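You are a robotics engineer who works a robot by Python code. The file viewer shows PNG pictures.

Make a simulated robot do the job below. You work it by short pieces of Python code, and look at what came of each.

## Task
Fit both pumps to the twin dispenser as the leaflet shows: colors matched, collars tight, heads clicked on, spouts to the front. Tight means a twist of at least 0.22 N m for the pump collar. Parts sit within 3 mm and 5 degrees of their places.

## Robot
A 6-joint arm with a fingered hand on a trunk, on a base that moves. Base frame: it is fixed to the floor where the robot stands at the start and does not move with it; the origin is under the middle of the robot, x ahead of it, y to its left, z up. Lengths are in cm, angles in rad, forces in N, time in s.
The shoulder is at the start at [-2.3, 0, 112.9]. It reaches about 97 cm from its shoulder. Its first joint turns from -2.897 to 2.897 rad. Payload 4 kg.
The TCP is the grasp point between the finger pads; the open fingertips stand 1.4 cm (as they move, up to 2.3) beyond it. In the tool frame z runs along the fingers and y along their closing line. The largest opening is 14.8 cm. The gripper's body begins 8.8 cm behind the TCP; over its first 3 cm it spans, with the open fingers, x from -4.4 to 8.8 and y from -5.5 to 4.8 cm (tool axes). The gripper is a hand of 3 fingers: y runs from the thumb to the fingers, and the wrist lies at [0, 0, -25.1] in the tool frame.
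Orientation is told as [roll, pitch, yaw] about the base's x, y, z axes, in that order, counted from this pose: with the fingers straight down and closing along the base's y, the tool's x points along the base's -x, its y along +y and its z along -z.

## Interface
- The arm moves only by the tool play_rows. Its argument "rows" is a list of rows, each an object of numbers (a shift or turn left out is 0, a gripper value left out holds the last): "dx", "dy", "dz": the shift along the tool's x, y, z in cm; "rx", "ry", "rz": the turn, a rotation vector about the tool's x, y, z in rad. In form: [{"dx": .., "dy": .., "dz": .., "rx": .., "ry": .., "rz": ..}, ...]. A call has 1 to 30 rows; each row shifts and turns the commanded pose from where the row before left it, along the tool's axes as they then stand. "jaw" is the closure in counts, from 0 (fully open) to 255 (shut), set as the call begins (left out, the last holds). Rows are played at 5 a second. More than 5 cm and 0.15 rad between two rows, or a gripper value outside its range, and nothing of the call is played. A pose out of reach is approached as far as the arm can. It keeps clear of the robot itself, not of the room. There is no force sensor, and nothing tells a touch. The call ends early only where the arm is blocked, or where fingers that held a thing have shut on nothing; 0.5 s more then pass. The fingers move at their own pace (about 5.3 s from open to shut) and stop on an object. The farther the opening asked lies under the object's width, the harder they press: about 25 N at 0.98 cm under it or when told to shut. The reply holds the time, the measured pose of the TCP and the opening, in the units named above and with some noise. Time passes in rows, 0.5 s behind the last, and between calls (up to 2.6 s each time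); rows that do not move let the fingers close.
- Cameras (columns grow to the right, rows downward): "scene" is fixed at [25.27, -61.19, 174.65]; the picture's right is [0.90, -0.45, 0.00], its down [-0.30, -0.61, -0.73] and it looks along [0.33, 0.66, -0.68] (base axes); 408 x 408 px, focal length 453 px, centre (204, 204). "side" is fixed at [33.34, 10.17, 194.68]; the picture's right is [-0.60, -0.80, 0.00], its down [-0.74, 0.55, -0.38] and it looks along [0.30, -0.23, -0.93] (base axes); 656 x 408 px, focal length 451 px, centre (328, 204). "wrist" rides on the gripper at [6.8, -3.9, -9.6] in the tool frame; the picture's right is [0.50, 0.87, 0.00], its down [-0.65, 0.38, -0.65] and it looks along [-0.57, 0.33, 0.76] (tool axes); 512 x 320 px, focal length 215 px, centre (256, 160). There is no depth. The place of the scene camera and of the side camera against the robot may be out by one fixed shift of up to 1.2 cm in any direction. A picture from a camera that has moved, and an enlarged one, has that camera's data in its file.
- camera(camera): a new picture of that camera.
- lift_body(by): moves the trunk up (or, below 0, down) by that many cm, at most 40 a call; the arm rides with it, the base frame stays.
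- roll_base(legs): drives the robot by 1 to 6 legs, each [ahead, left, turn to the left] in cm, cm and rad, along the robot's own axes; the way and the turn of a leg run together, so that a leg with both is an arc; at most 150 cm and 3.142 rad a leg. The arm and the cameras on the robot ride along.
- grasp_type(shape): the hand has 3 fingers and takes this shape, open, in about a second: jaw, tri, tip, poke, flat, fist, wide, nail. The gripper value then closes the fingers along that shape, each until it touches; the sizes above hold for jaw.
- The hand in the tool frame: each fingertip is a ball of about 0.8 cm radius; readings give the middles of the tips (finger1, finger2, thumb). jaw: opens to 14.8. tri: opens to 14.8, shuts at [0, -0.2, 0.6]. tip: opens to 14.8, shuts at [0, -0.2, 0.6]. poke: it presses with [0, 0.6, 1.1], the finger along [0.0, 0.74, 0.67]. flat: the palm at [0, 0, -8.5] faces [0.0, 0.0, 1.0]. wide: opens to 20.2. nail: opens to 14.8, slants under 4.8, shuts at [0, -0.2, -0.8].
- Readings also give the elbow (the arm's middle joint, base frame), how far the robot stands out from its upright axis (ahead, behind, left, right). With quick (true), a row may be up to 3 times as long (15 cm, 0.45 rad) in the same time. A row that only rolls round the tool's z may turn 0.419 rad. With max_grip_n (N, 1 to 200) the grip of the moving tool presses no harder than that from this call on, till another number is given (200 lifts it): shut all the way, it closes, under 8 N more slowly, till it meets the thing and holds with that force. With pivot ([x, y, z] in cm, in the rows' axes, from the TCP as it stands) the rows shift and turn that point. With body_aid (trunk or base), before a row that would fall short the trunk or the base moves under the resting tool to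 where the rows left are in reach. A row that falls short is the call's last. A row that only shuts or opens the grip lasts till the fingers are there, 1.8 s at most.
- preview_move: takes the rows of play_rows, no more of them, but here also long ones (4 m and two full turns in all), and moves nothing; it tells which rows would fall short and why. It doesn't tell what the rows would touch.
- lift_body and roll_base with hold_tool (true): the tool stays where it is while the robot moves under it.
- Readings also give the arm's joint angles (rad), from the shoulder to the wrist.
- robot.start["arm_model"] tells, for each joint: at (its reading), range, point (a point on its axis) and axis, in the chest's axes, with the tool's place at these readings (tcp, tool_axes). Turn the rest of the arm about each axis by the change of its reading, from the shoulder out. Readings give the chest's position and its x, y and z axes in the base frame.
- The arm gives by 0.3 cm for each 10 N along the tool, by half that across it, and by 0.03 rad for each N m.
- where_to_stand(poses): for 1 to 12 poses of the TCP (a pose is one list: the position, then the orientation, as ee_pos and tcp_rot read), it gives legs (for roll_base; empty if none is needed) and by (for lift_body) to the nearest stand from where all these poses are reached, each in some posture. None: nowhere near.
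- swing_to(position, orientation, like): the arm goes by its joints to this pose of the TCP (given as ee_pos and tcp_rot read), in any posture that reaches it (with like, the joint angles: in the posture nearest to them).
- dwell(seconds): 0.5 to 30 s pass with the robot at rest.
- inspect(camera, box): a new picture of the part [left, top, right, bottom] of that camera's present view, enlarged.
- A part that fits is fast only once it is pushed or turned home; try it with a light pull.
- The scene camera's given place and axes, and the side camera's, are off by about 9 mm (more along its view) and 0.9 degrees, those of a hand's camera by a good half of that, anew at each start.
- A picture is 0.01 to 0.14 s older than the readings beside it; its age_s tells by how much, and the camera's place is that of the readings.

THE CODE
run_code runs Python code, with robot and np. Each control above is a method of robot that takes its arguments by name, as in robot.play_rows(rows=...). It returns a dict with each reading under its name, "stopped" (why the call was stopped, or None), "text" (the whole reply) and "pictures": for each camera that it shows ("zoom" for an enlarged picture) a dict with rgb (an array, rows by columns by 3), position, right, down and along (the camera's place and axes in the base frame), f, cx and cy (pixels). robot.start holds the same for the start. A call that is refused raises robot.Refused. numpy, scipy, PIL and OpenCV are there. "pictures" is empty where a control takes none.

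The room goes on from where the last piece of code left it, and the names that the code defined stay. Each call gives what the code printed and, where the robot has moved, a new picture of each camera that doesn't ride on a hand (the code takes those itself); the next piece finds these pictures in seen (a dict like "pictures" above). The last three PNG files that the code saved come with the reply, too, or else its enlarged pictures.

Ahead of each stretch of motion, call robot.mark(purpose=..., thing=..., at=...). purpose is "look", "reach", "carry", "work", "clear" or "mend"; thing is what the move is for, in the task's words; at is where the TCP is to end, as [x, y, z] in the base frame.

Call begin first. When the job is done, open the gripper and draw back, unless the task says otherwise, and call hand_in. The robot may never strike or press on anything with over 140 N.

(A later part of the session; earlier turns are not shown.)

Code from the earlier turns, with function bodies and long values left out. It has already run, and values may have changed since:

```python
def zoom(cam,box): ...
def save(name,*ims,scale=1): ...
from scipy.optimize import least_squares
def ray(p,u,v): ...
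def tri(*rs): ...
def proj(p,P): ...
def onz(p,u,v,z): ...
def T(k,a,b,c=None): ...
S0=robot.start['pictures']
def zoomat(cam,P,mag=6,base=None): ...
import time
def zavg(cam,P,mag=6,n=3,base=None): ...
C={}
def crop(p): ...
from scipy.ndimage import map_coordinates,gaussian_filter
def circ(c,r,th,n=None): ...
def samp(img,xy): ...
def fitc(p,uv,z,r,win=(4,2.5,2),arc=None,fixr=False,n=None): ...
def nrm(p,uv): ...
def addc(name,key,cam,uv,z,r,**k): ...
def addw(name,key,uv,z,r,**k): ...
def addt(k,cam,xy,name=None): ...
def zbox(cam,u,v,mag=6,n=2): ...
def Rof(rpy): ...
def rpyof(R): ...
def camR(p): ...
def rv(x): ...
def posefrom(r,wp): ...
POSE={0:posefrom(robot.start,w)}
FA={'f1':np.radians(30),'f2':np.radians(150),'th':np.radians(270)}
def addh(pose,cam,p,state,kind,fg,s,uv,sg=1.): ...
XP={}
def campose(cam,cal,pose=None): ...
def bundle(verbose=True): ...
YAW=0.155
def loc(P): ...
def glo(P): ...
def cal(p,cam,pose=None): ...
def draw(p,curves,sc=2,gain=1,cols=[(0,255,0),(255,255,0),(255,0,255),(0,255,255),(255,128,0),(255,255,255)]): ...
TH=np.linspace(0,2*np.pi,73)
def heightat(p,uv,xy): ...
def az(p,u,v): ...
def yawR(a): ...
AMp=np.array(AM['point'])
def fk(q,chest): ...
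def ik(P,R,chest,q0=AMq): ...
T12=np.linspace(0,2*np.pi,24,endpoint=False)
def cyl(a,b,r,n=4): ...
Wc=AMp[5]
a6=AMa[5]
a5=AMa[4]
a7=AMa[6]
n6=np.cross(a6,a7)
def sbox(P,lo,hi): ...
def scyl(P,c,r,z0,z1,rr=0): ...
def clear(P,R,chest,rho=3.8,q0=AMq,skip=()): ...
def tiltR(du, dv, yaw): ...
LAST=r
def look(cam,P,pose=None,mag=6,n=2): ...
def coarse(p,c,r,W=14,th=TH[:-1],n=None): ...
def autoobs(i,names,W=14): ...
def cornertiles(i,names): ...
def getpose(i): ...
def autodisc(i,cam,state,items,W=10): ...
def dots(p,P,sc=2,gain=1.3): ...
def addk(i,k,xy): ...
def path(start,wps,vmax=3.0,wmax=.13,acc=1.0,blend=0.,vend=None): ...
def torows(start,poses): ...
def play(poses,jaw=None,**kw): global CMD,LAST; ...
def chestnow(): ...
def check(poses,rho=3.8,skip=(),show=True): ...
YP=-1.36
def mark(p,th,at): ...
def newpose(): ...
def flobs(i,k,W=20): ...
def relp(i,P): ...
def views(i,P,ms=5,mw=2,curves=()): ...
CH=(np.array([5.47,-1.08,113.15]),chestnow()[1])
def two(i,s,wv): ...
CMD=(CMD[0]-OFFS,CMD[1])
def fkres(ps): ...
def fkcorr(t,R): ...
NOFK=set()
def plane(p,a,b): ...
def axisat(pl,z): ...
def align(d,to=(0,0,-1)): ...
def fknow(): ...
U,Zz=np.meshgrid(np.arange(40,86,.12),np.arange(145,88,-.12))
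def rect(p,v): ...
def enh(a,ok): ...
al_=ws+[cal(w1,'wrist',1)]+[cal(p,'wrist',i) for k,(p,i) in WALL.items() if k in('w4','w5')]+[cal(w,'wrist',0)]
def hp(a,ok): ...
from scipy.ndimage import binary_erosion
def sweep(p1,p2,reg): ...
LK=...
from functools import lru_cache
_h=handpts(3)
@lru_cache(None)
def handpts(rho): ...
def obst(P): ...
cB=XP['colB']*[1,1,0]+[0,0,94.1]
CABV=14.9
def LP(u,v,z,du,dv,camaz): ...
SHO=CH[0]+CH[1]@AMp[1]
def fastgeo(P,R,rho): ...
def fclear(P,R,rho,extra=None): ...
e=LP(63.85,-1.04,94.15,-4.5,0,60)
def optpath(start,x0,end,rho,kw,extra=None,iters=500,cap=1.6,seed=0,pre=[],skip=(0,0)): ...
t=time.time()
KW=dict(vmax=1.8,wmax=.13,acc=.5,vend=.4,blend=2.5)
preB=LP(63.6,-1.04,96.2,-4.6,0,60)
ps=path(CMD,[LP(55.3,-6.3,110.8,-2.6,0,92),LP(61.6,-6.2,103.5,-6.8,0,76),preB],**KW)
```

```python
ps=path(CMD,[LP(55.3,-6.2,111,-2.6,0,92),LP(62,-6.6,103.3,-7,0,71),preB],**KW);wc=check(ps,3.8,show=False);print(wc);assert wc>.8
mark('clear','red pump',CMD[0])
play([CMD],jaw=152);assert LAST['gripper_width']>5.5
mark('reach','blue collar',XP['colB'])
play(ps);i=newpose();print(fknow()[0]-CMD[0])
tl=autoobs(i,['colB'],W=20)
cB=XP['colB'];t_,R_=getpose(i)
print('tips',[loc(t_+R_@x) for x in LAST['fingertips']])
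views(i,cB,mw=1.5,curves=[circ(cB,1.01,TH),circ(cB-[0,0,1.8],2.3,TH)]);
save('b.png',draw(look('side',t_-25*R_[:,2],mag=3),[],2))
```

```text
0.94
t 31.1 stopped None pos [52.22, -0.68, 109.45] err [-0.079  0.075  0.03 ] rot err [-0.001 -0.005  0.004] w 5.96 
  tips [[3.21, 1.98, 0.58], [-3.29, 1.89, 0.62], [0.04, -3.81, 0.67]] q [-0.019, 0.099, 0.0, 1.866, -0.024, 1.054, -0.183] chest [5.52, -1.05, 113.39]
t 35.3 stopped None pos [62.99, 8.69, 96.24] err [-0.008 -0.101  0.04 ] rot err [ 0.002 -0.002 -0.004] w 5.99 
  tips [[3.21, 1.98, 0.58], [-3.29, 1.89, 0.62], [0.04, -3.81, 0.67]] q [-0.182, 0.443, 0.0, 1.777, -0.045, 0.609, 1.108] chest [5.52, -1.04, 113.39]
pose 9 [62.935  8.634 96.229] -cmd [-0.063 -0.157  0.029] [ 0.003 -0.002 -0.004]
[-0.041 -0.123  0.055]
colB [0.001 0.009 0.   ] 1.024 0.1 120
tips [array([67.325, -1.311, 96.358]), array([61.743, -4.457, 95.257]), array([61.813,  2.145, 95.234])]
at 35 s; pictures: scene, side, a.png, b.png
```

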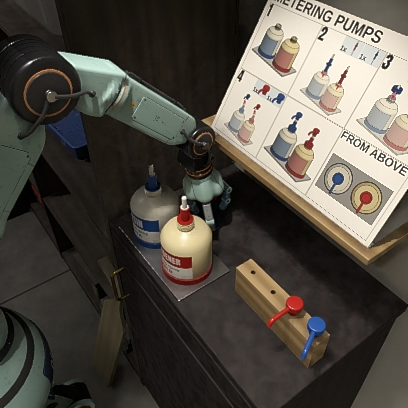

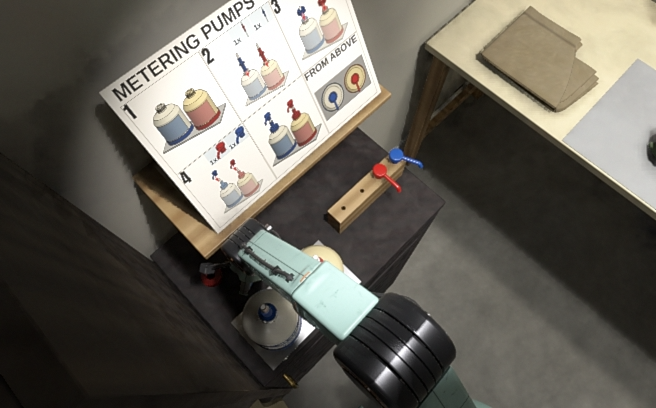

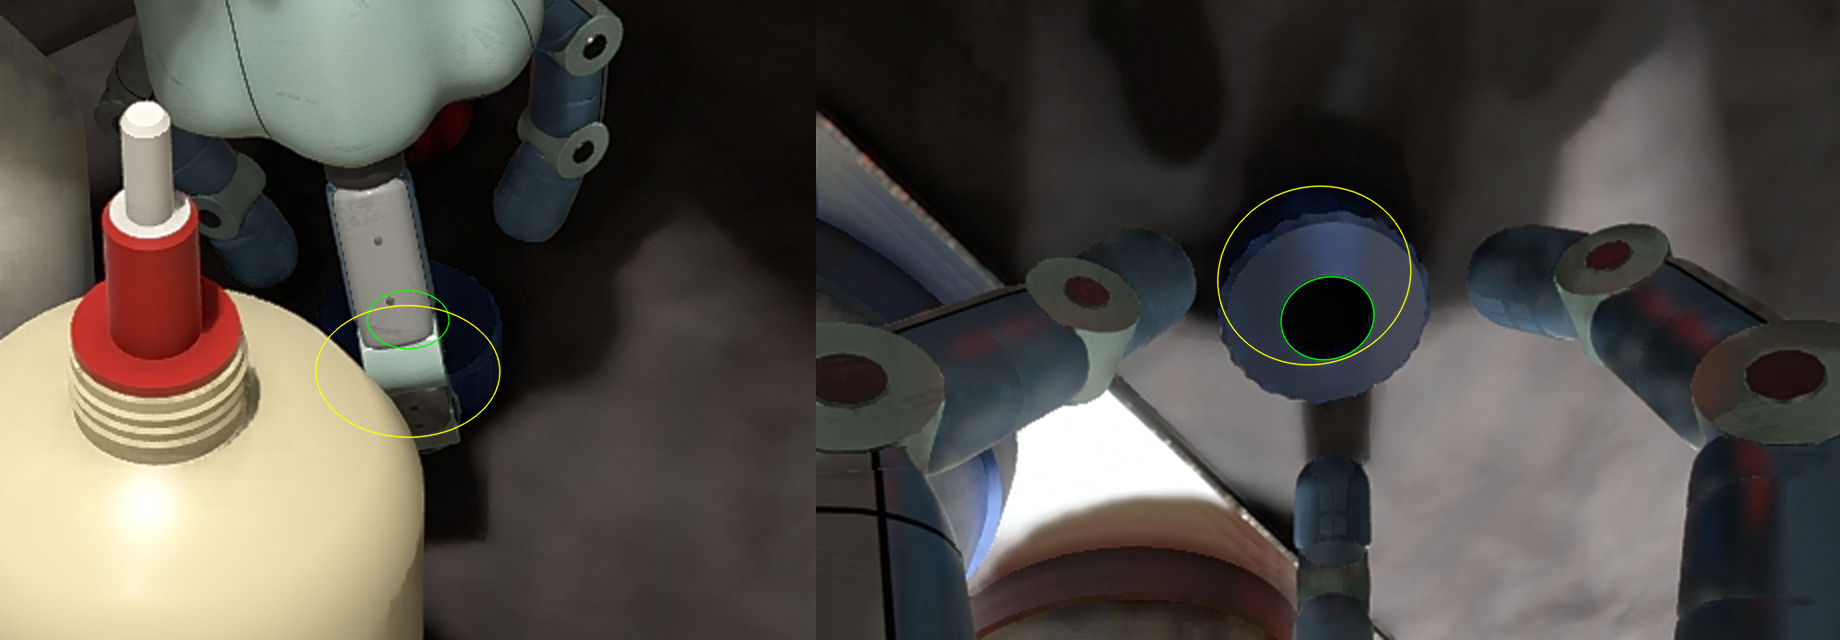

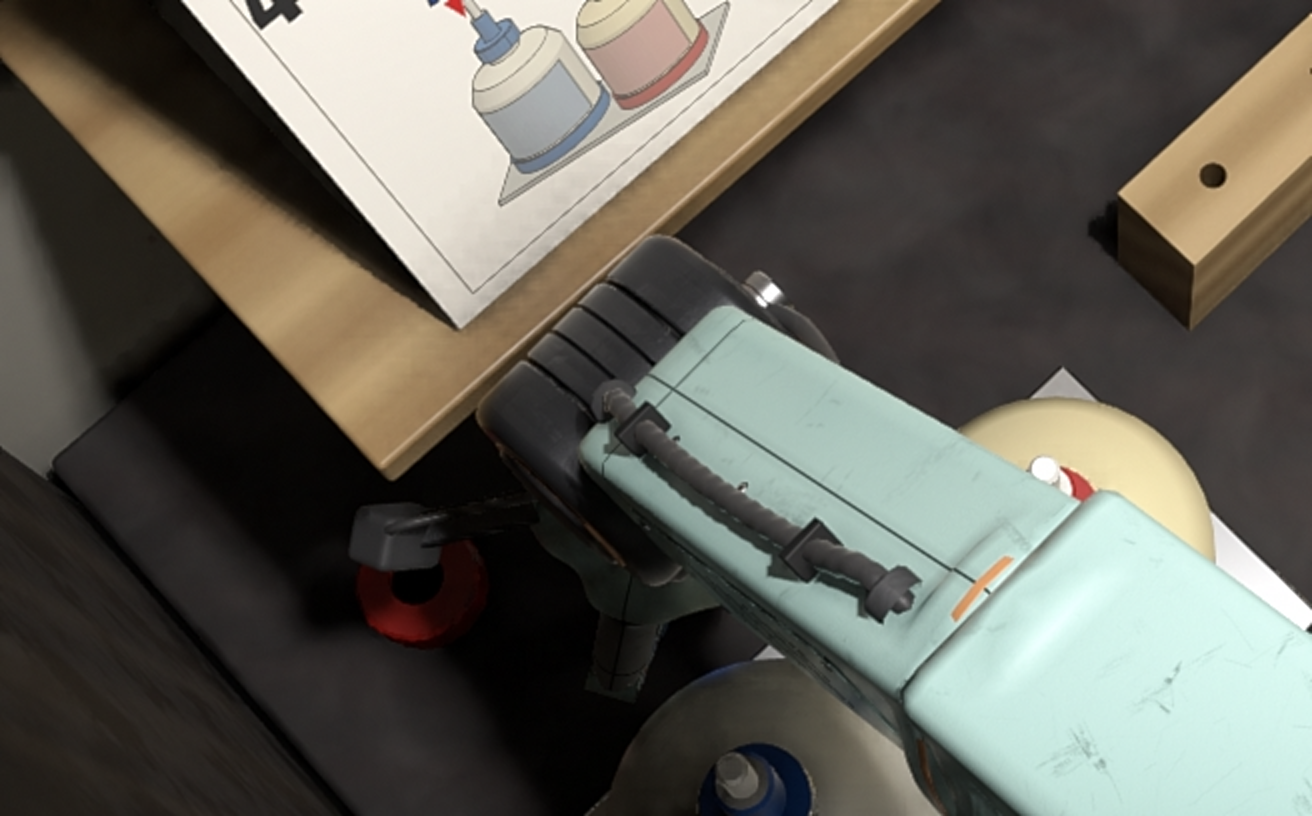

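```python
gB=LP(63.8,-0.98,94.1,-4.3,0,60);print(clear(*gB,CH,3.8)[0][:2])
mark('reach','blue collar',gB[0])
play(path(CMD,[gB],vmax=.8,acc=.5,vend=.25))
t_,R_=fknow();print('tips',[loc(t_+R_@x) for x in LAST['fingertips']])
play([CMD],jaw=255,max_grip_n=10)
i=newpose();NOFK.add(i);t_,R_=fknow();print('tips',[loc(t_+R_@x) for x in LAST['fingertips']])
POSE[i]=fknow()
views(i,cB,mw=1.5,curves=[circ(cB,1.01,TH),circ(cB-[0,0,1.8],2.3,TH)]);
```

```text
[(('wrist', 'ledge'), 0.63), (('l6', 'ledge'), 0.91)]
t 36.5 stopped None pos [63.15, 8.65, 94.35] err [-0.036 -0.231  0.25 ] rot err [-0.002 -0.002 -0.004] w 6.05 
  tips [[3.21, 1.98, 0.58], [-3.25, 1.94, 0.53], [0.04, -3.81, 0.67]] q [-0.183, 0.487, 0.0, 1.765, -0.056, 0.59, 1.117] chest [5.47, -1.07, 113.4]
tips [array([67.613, -1.299, 94.36 ]), array([62.067, -4.484, 93.447]), array([62.081,  2.14 , 93.285])]
t 38.0 stopped None pos [63.23, 8.81, 94.22] err [ 0.044 -0.071  0.12 ] rot err [ 0.002 -0.003 -0.001] w 4.22 
  tips [[2.3, 1.29, 0.61], [-2.65, 1.51, 0.46], [0.0, -2.78, 0.55]] q [-0.183, 0.489, 0.0, 1.763, -0.051, 0.59, 1.114] chest [5.49, -1.05, 113.39]
pose 10 [63.211  8.815 94.233] -cmd [ 0.025 -0.066  0.133] [ 0.001 -0.002 -0.003]
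tips [array([66.555, -1.083, 94.083]), array([62.407, -3.737, 93.509]), array([62.585,  1.303, 93.446])]
at 38 s; pictures: scene, side, a.png
```

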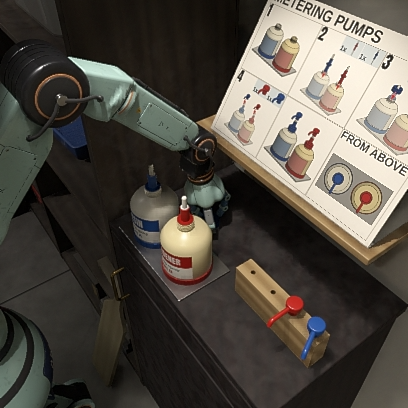

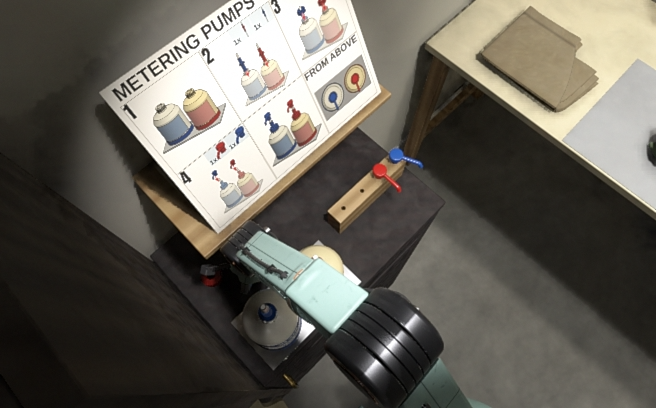

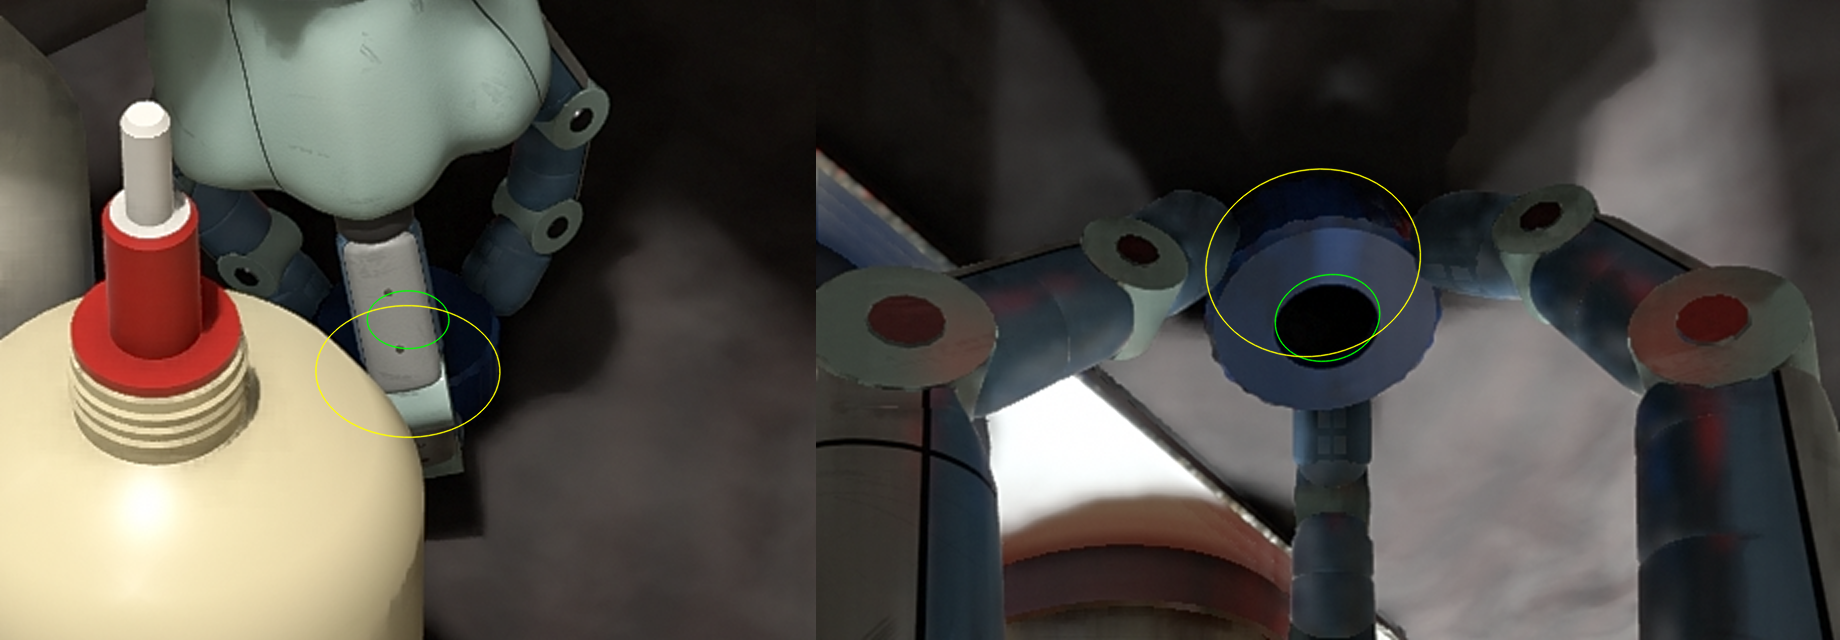

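```python
ID=(np.zeros(3),np.eye(3))
def edges(p,img,c,r,n,W,th):
    q=proj(p,circ(c,r,th,n));tg=proj(p,circ(c,r,th+1e-3,n))-q;tg/=np.linalg.norm(tg,axis=1)[:,None];nn=np.stack([tg[:,1],-tg[:,0]],1)
    s=np.arange(-W,W+.01,.1);xy=q[:,None]+s[None,:,None]*nn[:,None]
    g=np.linalg.norm(samp(img,xy+.7*nn[:,None])-samp(img,xy-.7*nn[:,None]),axis=-1)
    i=g.argmax(1);ok=(i>0)&(i<len(s)-1)&(g.max(1)>2.5);return th[ok],(q+s[i][:,None]*nn)[ok],nn[ok]
def fitring(ps,c,n,rs=(1.02,2.14),wins=(6,4,3,2),freer=False):
    imgs=[gaussian_filter(p['rgb'].astype(float),(.7,.7,0)) for p in ps];n=np.array(n,float);sg=np.sign(n[2]);x=np.r_[c,n[:2]/abs(n[2]),0]
    for W in wins:
        E=[(p,j,*edges(p,im,x[:3],r+j*x[5],[x[3],x[4],sg],W,np.linspace(0,6.283,150,endpoint=False))) for p,im in zip(ps,imgs) for j,r in enumerate(rs)]
        f=lambda y:np.concatenate([((proj(p,circ(y[:3],rs[j]+j*y[5],th,[y[3],y[4],sg]))-e)*nn).sum(1) for p,j,th,e,nn in E]+[[y[5]*(1 if freer else 1000)]])
        o=least_squares(f,x,loss='cauchy',f_scale=W/6);x=o.x
    n=np.array([x[3],x[4],sg]);print('ring',x,np.median(abs(o.fun)),len(o.fun));return x[:3],n/np.linalg.norm(n)
pw=look('wrist',[0,0,0.3],ID,mag=3,n=4);t_,R_=getpose(10)
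c0=R_.T@(XP['colB']-t_);n0=R_.T@[0,0,1];print(c0,n0)
uv=coarse(pw,c0,1.02,25,n=n0);c1=onz(pw,*uv,c0[2]);c,n=fitring([pw],c1,(n0+[0,0,-1])/2,wins=(10,8,6,4,3,2),freer=True)
print('tool',c,n,'world',loc(t_+R_@c),loc(R_@n))
save('a.png',draw(pw,[circ(c,1.02,TH,n),circ(c,2.14,TH,n),circ(c-1.8*n,2.3,TH,n)],3,1.5))
```

```text
[ 0.041 -0.066  0.023] [ 0.15   0.087 -0.985]
ring [-0.127  0.011 -0.016  0.142  0.082  0.01 ] 0.15262774837684873 278
tool [-0.127  0.011 -0.016] [ 0.14   0.081 -0.987] world [63.746 -1.181 94.226] [-0.012 -0.     1.   ]
at 38 s; pictures: a.png
```

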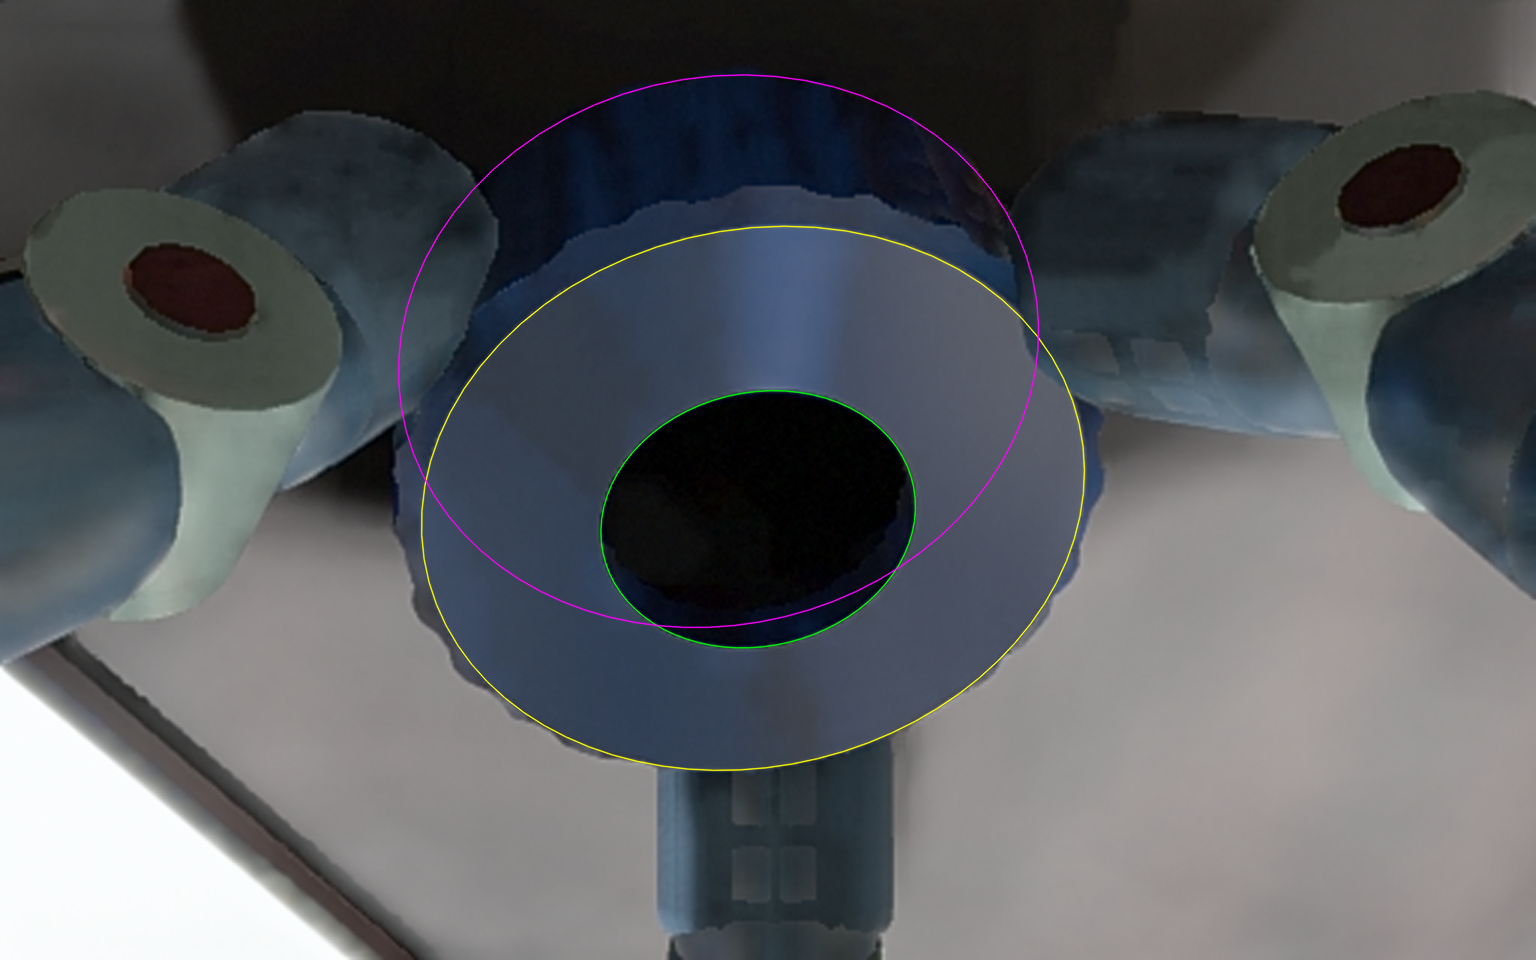

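```python
RING=(c,n)
def pumpaxis(k,pa,pb):
    c0=XP['neck'+k]+[0,0,3.6];rs=[];ss=[]
    for p in(pa,pb):
        d=proj(p,c0-[0,0,1])-proj(p,c0);a=np.degrees(np.arctan2(-d[1],d[0]))
        o=fitc(p,coarse(p,c0,.81,10),c0[2],.81,arc=[(a-115,a+115)]);rs.append(ray(p,*o['uv']))
    b=tri(*rs);print('barrel top',b,b[0]-XP['neck'+k]);return b[0]
BT={'B':pumpaxis('B',cal(C['pB','scene'],'scene'),cal(C['pB','side'],'side'))}
def ringpose(P,camaz,ring=None):
    c,n=ring or RING;R=yawR(YP+np.radians(camaz-123.2));R=align(R@n,(0,0,1))@R;return np.asarray(P)-R@c,R
held=np.vstack([circ(c,2.35,T12,n),circ(c-1.8*n,2.35,T12,n)])
mark('carry','blue collar',np.r_[BT['B'][:2],108.8])
play(path(CMD,[LP(63.6,-1.1,96.2,-4.6,0,60)],vmax=1.2,acc=.5,vend=.8))
pw=look('wrist',[0,0,0.3],ID,mag=3,n=3);c,n=fitring([pw],*RING,wins=(10,8,6,4,3,2),freer=True);print(c-RING[0],n-RING[1]);RING=(c,n)
endp=ringpose(np.r_[BT['B'][:2],116.3],123)
KW2=dict(vmax=2.0,wmax=.13,acc=.6,vend=.4,blend=2.5)
xC,ps=optpath(CMD,[(62,-5,103.3,-7,0,72),(57.5,-2,111,-4,-1,90),(55,1,117,-3,-2,108)],[endp],3.0,KW2,extra=held,iters=500,cap=1.3)
check(ps,3.0);print([round(fclear(*p,3.0,held),1) for p in ps])
save('a.png',draw(pw,[circ(c,1.02,TH,n),circ(c,2.14,TH,n),circ(c-1.8*n,2.3,TH,n)],2,1.5))
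```

```text
barrel top (array([ 50.29 ,  11.727, 111.001]), [0.0, 0.0]) [ 0.043 -0.102  3.702]
t 39.0 stopped None pos [62.95, 8.66, 96.16] err [-0.057 -0.072 -0.04 ] rot err [ 0.002 -0.003 -0.003] w 4.21 
  tips [[2.3, 1.29, 0.61], [-2.65, 1.51, 0.46], [0.0, -2.78, 0.55]] q [-0.183, 0.445, 0.0, 1.777, -0.045, 0.609, 1.11] chest [5.52, -1.05, 113.39]
ring [-0.112 -0.004 -0.033  0.13   0.079  0.007] 0.13761255421286667 278
[ 0.015 -0.015 -0.017] [-0.011 -0.003 -0.002]
3.7884368581559267 [[ 62.6  -4.3 102.5  -7.2   2.   63.3]
 [ 57.8  -2.4 109.4  -4.9   0.4  91.1]
 [ 54.    1.1 117.2  -3.9  -1.2 110. ]]
0 [63.52  -1.362 96.72 ] [(('l6', 'ledge'), 1.17), (('fing', 'botB'), 1.77)] [-0.18  0.43  0.    1.78 -0.06  0.61  1.11] 
1 [63.36  -1.885 97.76 ] [(('hand', 'ledge'), 1.35), (('l6', 'ledge'), 1.43)] [-0.18  0.4   0.    1.8  -0.08  0.6   1.12] 
2 [63.121 -2.67  99.321] [(('fing', 'botB'), 1.29), (('fing', 'botR'), 1.56)] [-0.18  0.36  0.    1.82 -0.12  0.59  1.13] 
3 [ 62.813  -3.477 101.046] [(('fing', 'botB'), 1.33), (('fing', 'botR'), 1.58)] [-0.17  0.32  0.    1.85 -0.15  0.59  1.12] 
4 [ 62.237  -3.86  102.718] [(('cam', 'ledge'), 1.23), (('fing', 'botB'), 1.41)] [-0.16  0.27  0.    1.86 -0.15  0.6   1.07] 
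5 [ 61.358  -3.765 104.329] [(('hand', 'ledge'), 1.45), (('fing', 'botB'), 1.5)] [-0.16  0.23  0.    1.87 -0.13  0.64  0.96] 
6 [ 60.272  -3.342 105.897] [(('fing', 'botB'), 1.39), (('hand', 'ledge'), 1.78)] [-0.17  0.2   0.    1.87 -0.1   0.7   0.82] 
7 [ 59.18   -2.908 107.465] [(('fing', 'botB'), 1.72), (('fing', 'ledge'), 2.05)] [-0.17  0.16  0.    1.86 -0.07  0.76  0.7 ] 
8 [ 58.157  -2.405 109.048] [(('fing', 'pumpB'), 1.72), (('fing', 'botB'), 1.75)] [-0.17  0.13  0.    1.86 -0.06  0.82  0.59] 
9 [ 57.244  -1.791 110.655] [(('fing', 'pumpB'), 1.64), (('fing', 'ledge'), 1.99)] [-0.18  0.1   0.    1.85 -0.04  0.87  0.5 ] 
10 [ 56.433  -1.075 112.285] [(('fing', 'pumpB'), 1.61), (('fing', 'ledge'), 2.82)] [-0.19  0.07  0.    1.84 -0.03  0.92  0.43] 
11 [ 55.641  -0.339 113.919] [(('fing', 'pumpB'), 1.41), (('fing', 'ledge'), 3.84)] [-0.2   0.04  0.    1.83 -0.01  0.97  0.37] 
12 [ 54.838   0.412 115.504] [(('fing', 'pumpB'), 1.59), (('fing', 'ledge'), 5.02)] [-0.22  0.01  0.    1.81  0.    1.02  0.3 ] 
13 [ 53.893   1.357 116.484] [(('fing', 'pumpB'), 1.76), (('cam', 'cab'), 4.56)] [-0.23 -0.    0.    1.8   0.02  1.06  0.22] 
14 [ 53.013   2.282 116.738] [(('fing', 'pumpB'), 2.2), (('cam', 'cab'), 4.14)] [-0.24 -0.01  0.    1.81  0.05  1.09  0.14] 
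15 [ 52.267   3.094 116.56 ] [(('fing', 'pumpB'), 2.6), (('cam', 'cab'), 3.84)] [-0.24 -0.02  0.    1.81  0.08  1.11  0.07] 
16 [ 51.754   3.656 116.374] [(('fing', 'pumpB'), 2.94), (('cam', 'cab'), 3.64)] [-0.25 -0.02  0.    1.82  0.1   1.12  0.02] 
17 [ 51.498   3.938 116.282] [(('fing', 'pumpB'), 2.99), (('cam', 'cab'), 3.55)] [-0.25 -0.01  0.    1.82  0.1   1.13 -0.  ] 
[np.float64(1.2), np.float64(1.3), np.float64(1.3), np.float64(1.3), np.float64(1.2), np.float64(1.4), np.float64(1.4), np.float64(1.7), np.float64(1.7), np.float64(1.6), np.float64(1.6), np.float64(1.4), np.float64(1.6), np.float64(1.3), np.float64(1.2), np.float64(1.2), np.float64(1.6), np.float64(1.9)]
at 39 s; pictures: scene, side, a.png
```

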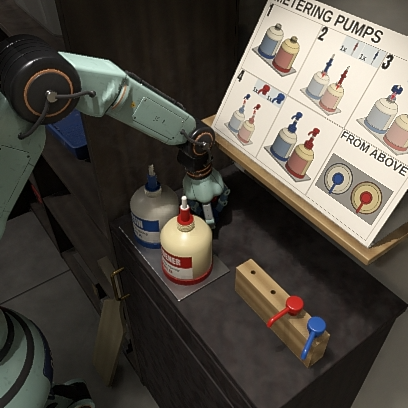

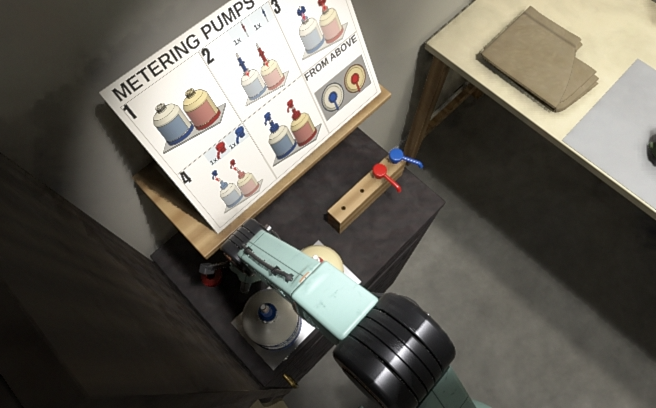

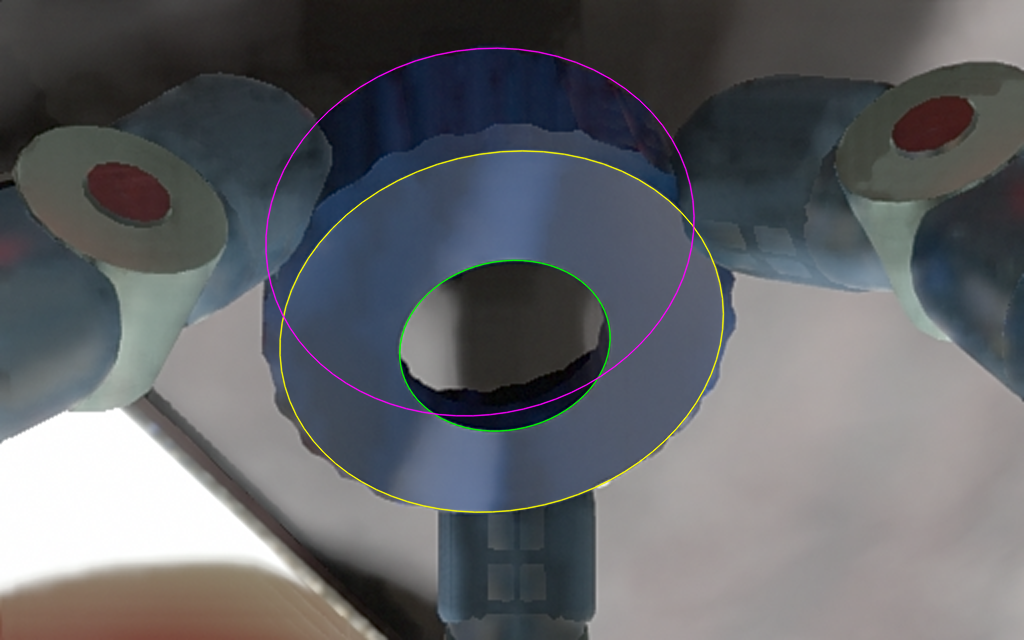

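```python
e1=ringpose(np.r_[BT['B'][:2],117.0],123);e2=ringpose(np.r_[BT['B'][:2]+[.04,.04],112.2],123)
ps=path(CMD,[LP(*xC[0]),LP(*xC[1]),LP(54,1.1,117.3,-3.5,-1.6,110),e1,e2],**{**KW2,'blend':2.2,'vend':.3})
for p in ps[-11:]: print(loc(p[0])-loc(BT['B'])*[1,1,0],round(fclear(*p,3.0,held),2))
assert min(fclear(*p,3.0,held) for p in ps)>.8
play(ps);i=newpose();print(fknow()[0]-CMD[0]);POSE[i]=((POSE[i][0]+fknow()[0])/2,POSE[i][1])
pw=look('wrist',[0,0,0.3],ID,mag=3,n=3);c,n=fitring([pw],*RING,wins=(10,8,6,4,3,2),freer=True);print(c-RING[0],n-RING[1]);RING=(c,n)
t_,R_=getpose(i);cw,nw=t_+R_@c,R_@n;print(cw-BT['B'],nw)
views(i,cw,ms=6,mw=2.5,curves=[circ(cw,1.02,TH,nw),circ(cw,2.14,TH,nw),np.array([BT['B']-[0,0,3],BT['B']+[0,0,2.6]])]);
```

```text
[  4.796  -4.802 112.571] 1.58
[  3.987  -4.069 114.238] 1.58
[  3.166  -3.317 115.859] 1.68
[  2.177  -2.313 116.872] 1.47
[  1.028  -1.049 117.031] 1.56
[  0.297  -0.208 116.263] 1.47
[  0.038   0.105 115.142] 1.63
[  0.029   0.136 113.975] 1.66
[  0.037   0.142 113.078] 1.24
[  0.043   0.146 112.481] 1.21
[  0.046   0.149 112.182] 1.21
t 43.5 stopped None pos [50.28, 11.87, 112.05] err [-0.032 -0.011 -0.132] rot err [-0.004  0.001 -0.002] w 4.21 
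  tips [[2.14, 1.32, 0.59], [-2.65, 1.51, 0.46], [0.0, -2.78, 0.55]] q [-0.244, 0.019, 0.0, 1.901, 0.108, 1.016, -0.016] chest [5.52, -1.05, 113.39]
pose 11 [ 50.237  11.808 112.132] -cmd [-0.075 -0.073 -0.05 ] [-0.003  0.002 -0.002]
[-0.019 -0.169  0.023]
ring [-0.113 -0.024 -0.052  0.128  0.077 -0.001] 0.1903353042301458 272
[-0.001 -0.02  -0.019] [-0.002 -0.002 -0.   ]
[-0.028 -0.089  1.203] [0.    0.001 1.   ]
at 44 s; pictures: scene, side, a.png
```

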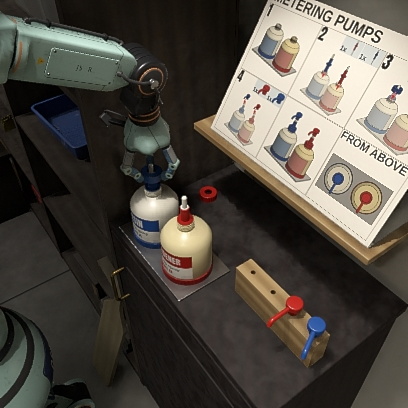

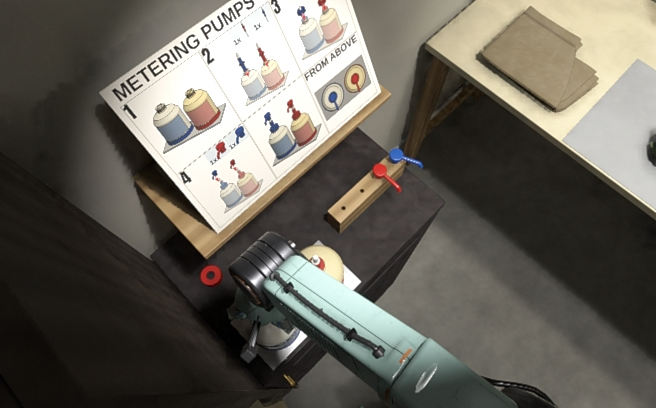

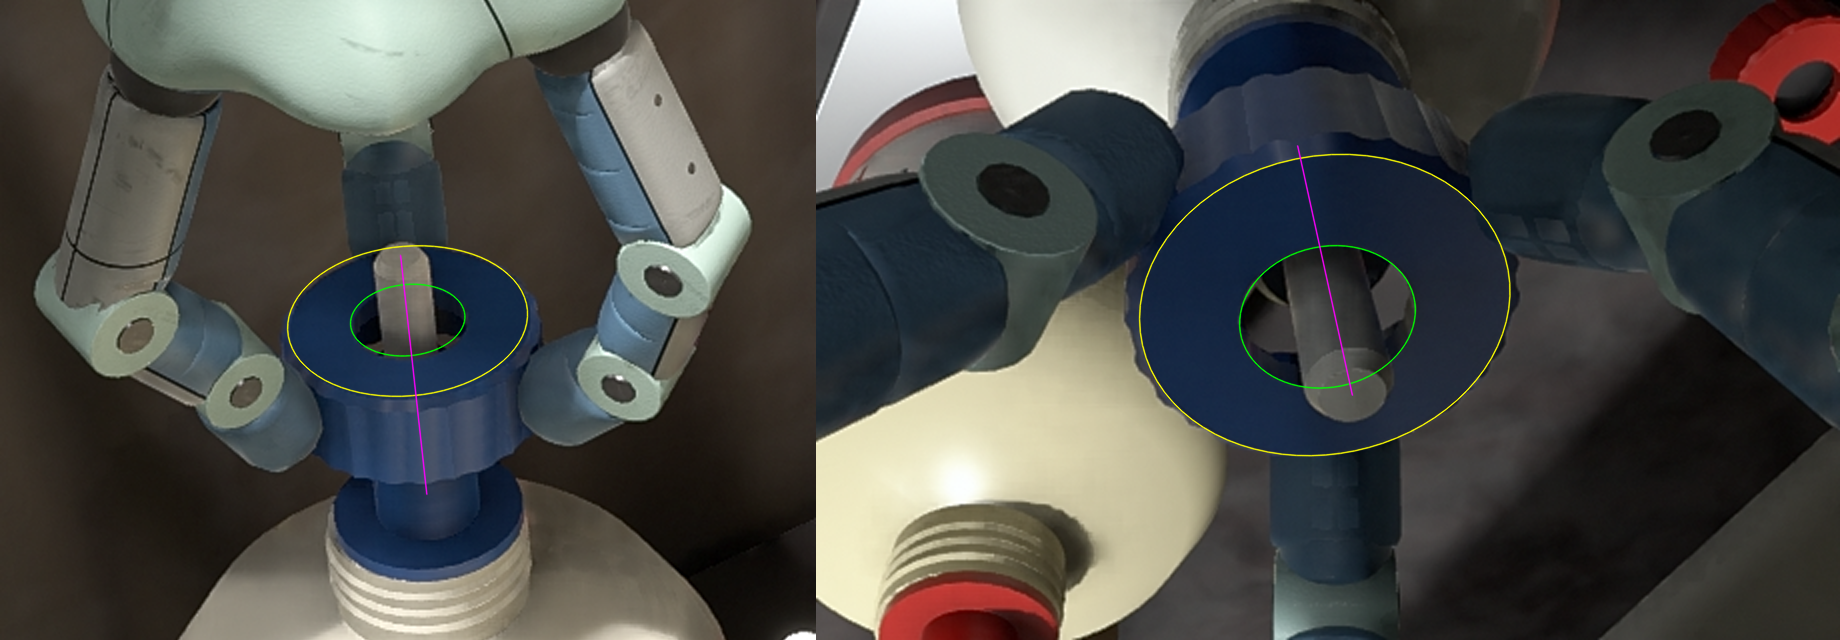

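```python
s=CMD
ps=path(CMD,[(s[0]+[.01,.06,-.7],s[1]),(s[0]+[0,.13,-3.3],s[1])],vmax=.5,acc=.3,vend=.15)
play(ps)
def ringcheck(k,draw_=True):
    global RING
    i=newpose();NOFK.add(i);POSE[i]=((POSE[i][0]+2*fknow()[0])/3,POSE[i][1]);print('fk-cmd',fknow()[0]-CMD[0])
    pw=look('wrist',[0,0,0.3],ID,mag=3,n=3);c,n=fitring([pw],*RING,wins=(10,8,6,4,3,2));print('slip',c-RING[0],n-RING[1]);RING=(c,n)
    t_,R_=getpose(i);cw,nw=t_+R_@c,R_@n;print('ring-neck',cw-XP['neck'+k],nw)
    a,b=views(i,XP['neck'+k]+[0,0,1],ms=6,mw=2.5,curves=[circ(cw,1.02,TH,nw),circ(cw,2.14,TH,nw)])
    c2,n2=fitring([a],cw,nw);print('scene ring',c2-XP['neck'+k],n2,heightat(a,proj(a,c2),XP['neck'+k])-XP['neck'+k])
    return i,cw,nw
ringcheck('B');
```

```text
t 45.7 stopped None pos [50.16, 12.05, 108.93] err [-0.152  0.039  0.048] rot err [-0.004  0.    -0.002] w 4.21 
  tips [[2.28, 1.24, 0.64], [-2.64, 1.37, 0.52], [0.0, -2.78, 0.55]] q [-0.248, 0.054, 0.0, 1.957, 0.113, 0.925, -0.024] chest [5.51, -1.03, 113.39]
pose 12 [ 50.141  11.953 108.906] -cmd [-0.171 -0.058  0.025] [-0.003  0.001 -0.003]
fk-cmd [-0.062 -0.065  0.085]
ring [-0.102 -0.021 -0.038  0.125  0.076  0.   ] 0.20248139343393173 214
slip [0.012 0.003 0.014] [-0.004 -0.001 -0.   ]
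ring-neck [-0.035  0.012  1.671] [-0.001 -0.003  1.   ]
ring [ 50.145  11.527 109.164  -0.001  -0.001  -0.   ] 0.2486141523510167 236
scene ring [-0.102 -0.302  1.865] [-0.001 -0.001  1.   ] [-0.003  0.001  1.598]
at 46 s; pictures: scene, side, a.png
```

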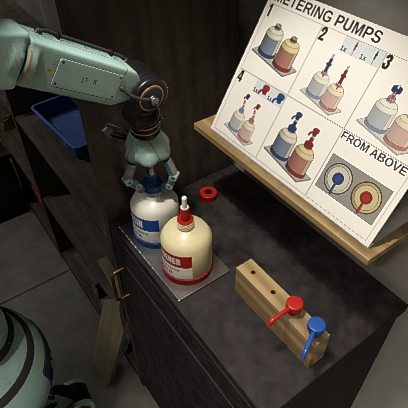

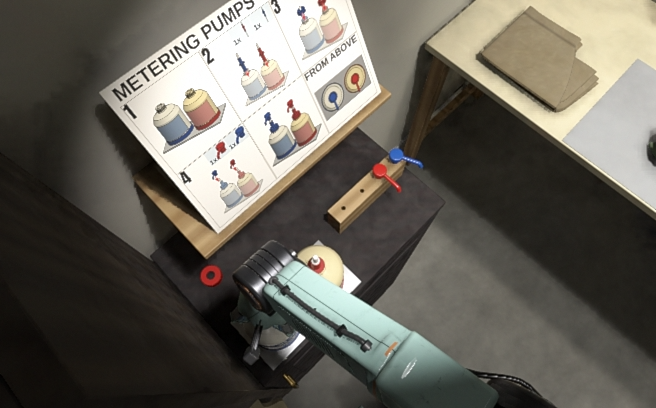

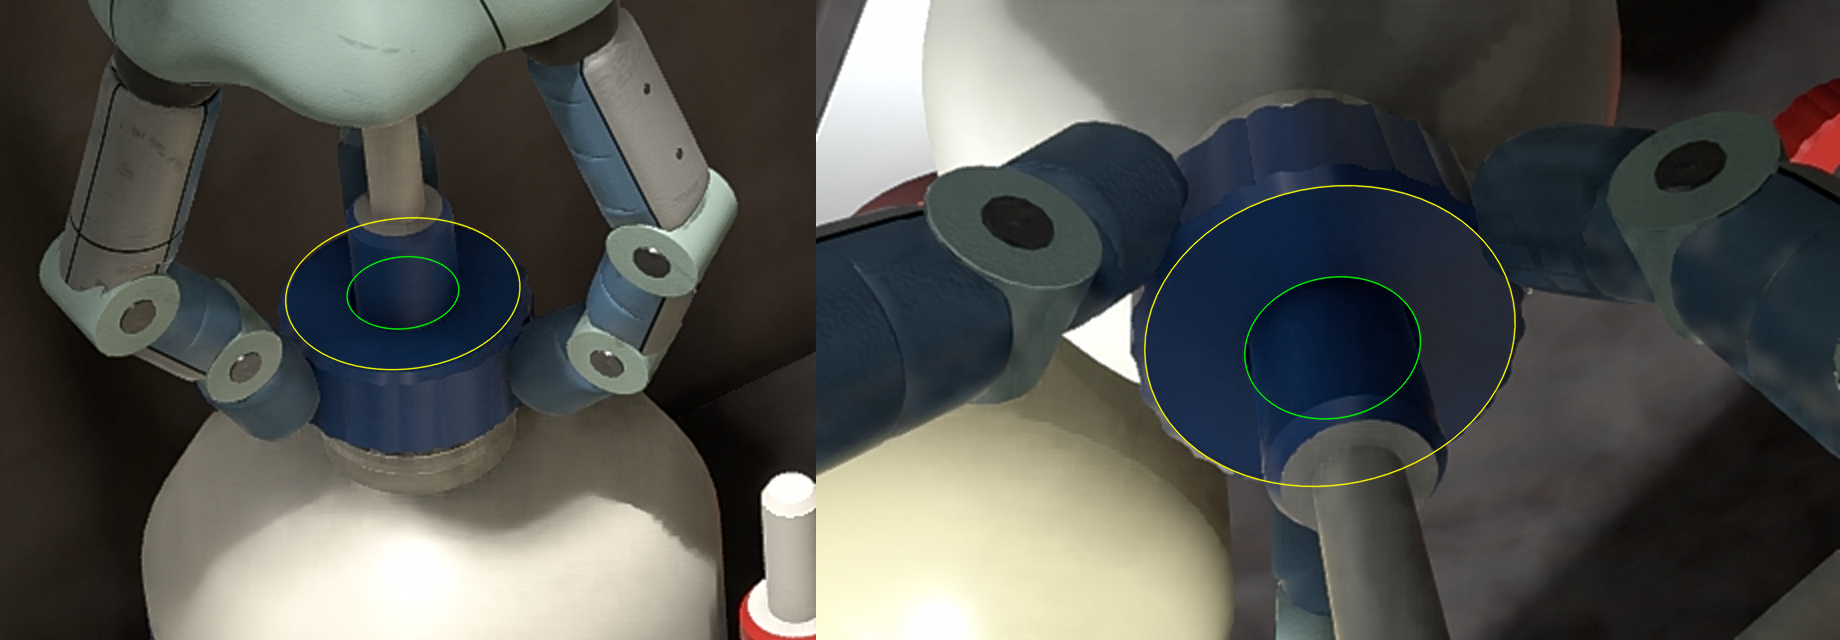

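```python
s=CMD
play(path(CMD,[(s[0]+[.02,0,-.52],s[1])],vmax=.2,acc=.2,vend=.12))
ringcheck('B');
```

```text
t 46.7 stopped None pos [50.26, 11.9, 108.8] err [-0.072 -0.111  0.438] rot err [-0.002 -0.001 -0.005] w 4.26 
  tips [[2.28, 1.24, 0.64], [-2.47, 1.53, 0.55], [0.0, -2.78, 0.55]] q [-0.246, 0.058, 0.0, 1.96, 0.115, 0.918, -0.024] chest [5.46, -1.06, 113.4]
pose 13 [ 50.205  11.971 108.79 ] -cmd [-0.127 -0.039  0.428] [-0.002 -0.001 -0.005]
fk-cmd [-0.027 -0.105  0.345]
ring [-0.047 -0.006 -0.172  0.125  0.078  0.   ] 0.20190590942704015 219
slip [ 0.054  0.016 -0.134] [0.001 0.002 0.   ]
ring-neck [0.021 0.029 1.599] [-0.001 -0.003  1.   ]
ring [ 50.113  11.432 109.248  -0.002   0.     -0.   ] 0.25316768749533025 227
scene ring [-0.134 -0.396  1.949] [-0.002  0.     1.   ] [-0.004  0.001  1.598]
at 47 s; pictures: scene, side, a.png
```

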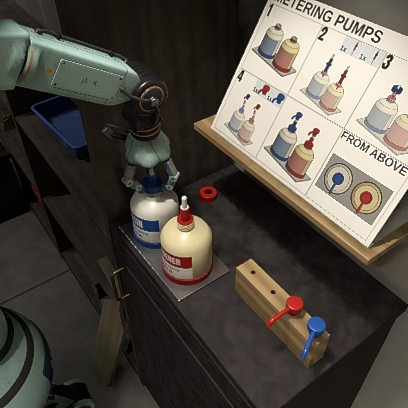

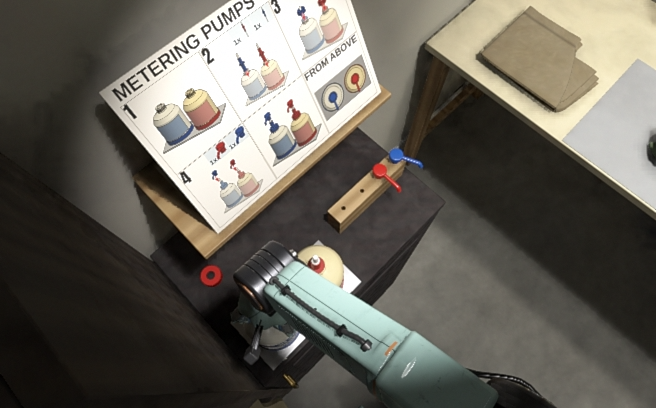

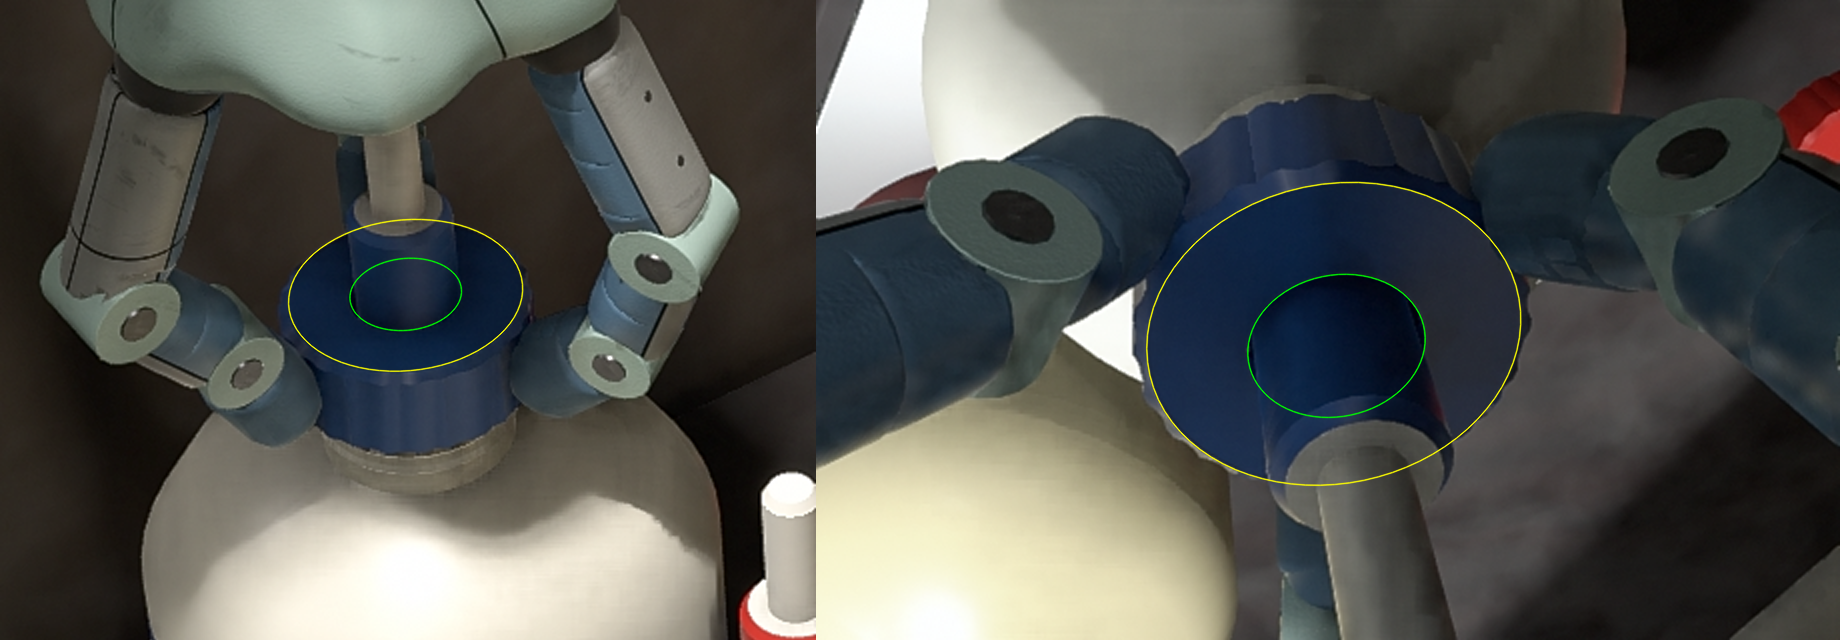

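```python
def ramp(total,vmax,acc,vend=None):
    n=1
    while True:
        i=np.arange(n);v=np.minimum(vmax,np.minimum(acc*(i+1),(vend or acc)*(n-i)))
        if v.sum()>=abs(total)-1e-9: break
        n+=1
    return np.cumsum(v)/v.sum()
def screw(start,ctr,ang,dz,wmax=.14,acc=.07,vend=None):
    ctr=np.r_[ctr[:2],0]
    return [(ctr+rv([0,0,-ang*f])@(start[0]-ctr)+[0,0,dz*f],rv([0,0,-ang*f])@start[1]) for f in ramp(ang,wmax,acc,vend)]
ctrB=XP['neckB']+[.05,.05,0]
ps=screw(CMD,ctrB,2.55,.06);check(ps[::3]+ps[-1:],3.0,skip=[('fing','botB')])
print(robot.preview_move(rows=torows(CMD,ps))['text'])
mark('work','blue collar',ps[-1][0])
play(ps);ringcheck('B');
```

```text
0 [ 51.591   4.092 108.363] [(('fing', 'pumpB'), 1.26), (('cam', 'cab'), 3.06)] [-0.25  0.06  0.    1.97  0.11  0.9   0.04] 
1 [ 51.634   4.058 108.373] [(('fing', 'pumpB'), 1.27), (('cam', 'cab'), 1.85)] [-0.28  0.04  0.    2.    0.05  0.84  0.51] 
2 [ 51.659   4.009 108.382] [(('fing', 'pumpB'), 1.25), (('cam', 'cab'), 1.44)] [-0.32  0.03  0.    2.02 -0.04  0.82  1.  ] 
3 [ 51.663   3.954 108.392] [(('fing', 'pumpB'), 1.23), (('cam', 'cab'), 2.33)] [-0.36  0.04  0.    2.01 -0.14  0.84  1.5 ] 
4 [ 51.646   3.902 108.401] [(('fing', 'pumpB'), 1.23), (('hand', 'pumpB'), 3.24)] [-0.39  0.06  0.    1.98 -0.21  0.89  1.97] 
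5 [ 51.609   3.861 108.411] [(('fing', 'pumpB'), 1.24), (('wrist', 'cab'), 3.21)] [-0.41  0.09  0.    1.94 -0.24  0.96  2.41] 
6 [ 51.56    3.838 108.42 ] [(('fing', 'pumpB'), 1.26), (('wrist', 'cab'), 2.69)] [-0.41  0.12  0.    1.89 -0.24  1.03  2.81] 
7 [ 51.551   3.836 108.422] [(('fing', 'pumpB'), 1.26), (('wrist', 'cab'), 2.67)] [-0.41  0.13  0.    1.88 -0.23  1.05  2.87] 
every row is in reach
fingertips at the last pose, as now bent (base frame): [[51.1, 9.1, 108.2], [47.5, 12.2, 107.7], [52.3, 13.6, 107.7]]
t 51.1 stopped None pos [50.42, 11.74, 108.73] err [ 0.079 -0.009  0.308] rot err [0.    0.001 0.002] w 4.32 
  tips [[2.21, 1.32, 0.47], [-2.59, 1.48, 0.48], [0.0, -2.78, 0.55]] q [-0.405, 0.126, 0.0, 1.876, -0.23, 1.058, 2.862] chest [5.48, -1.03, 113.39]
pose 14 [ 50.292  11.7   108.769] -cmd [-0.049 -0.049  0.348] [0.    0.001 0.002]
fk-cmd [ 0.075 -0.115  0.268]
ring [-0.109 -0.018 -0.14   0.128  0.078 -0.   ] 0.21667256666036822 228
slip [-0.062 -0.012  0.032] [0.003 0.    0.   ]
ring-neck [ 0.056 -0.064  1.54 ] [-0.     0.002  1.   ]
ring [ 50.153  11.573 108.97   -0.001  -0.003   0.   ] 0.19518168491134583 206
scene ring [-0.094 -0.255  1.671] [-0.001 -0.003  1.   ] [-0.009  0.003  1.443]
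at 51 s; pictures: scene, side, a.png
```

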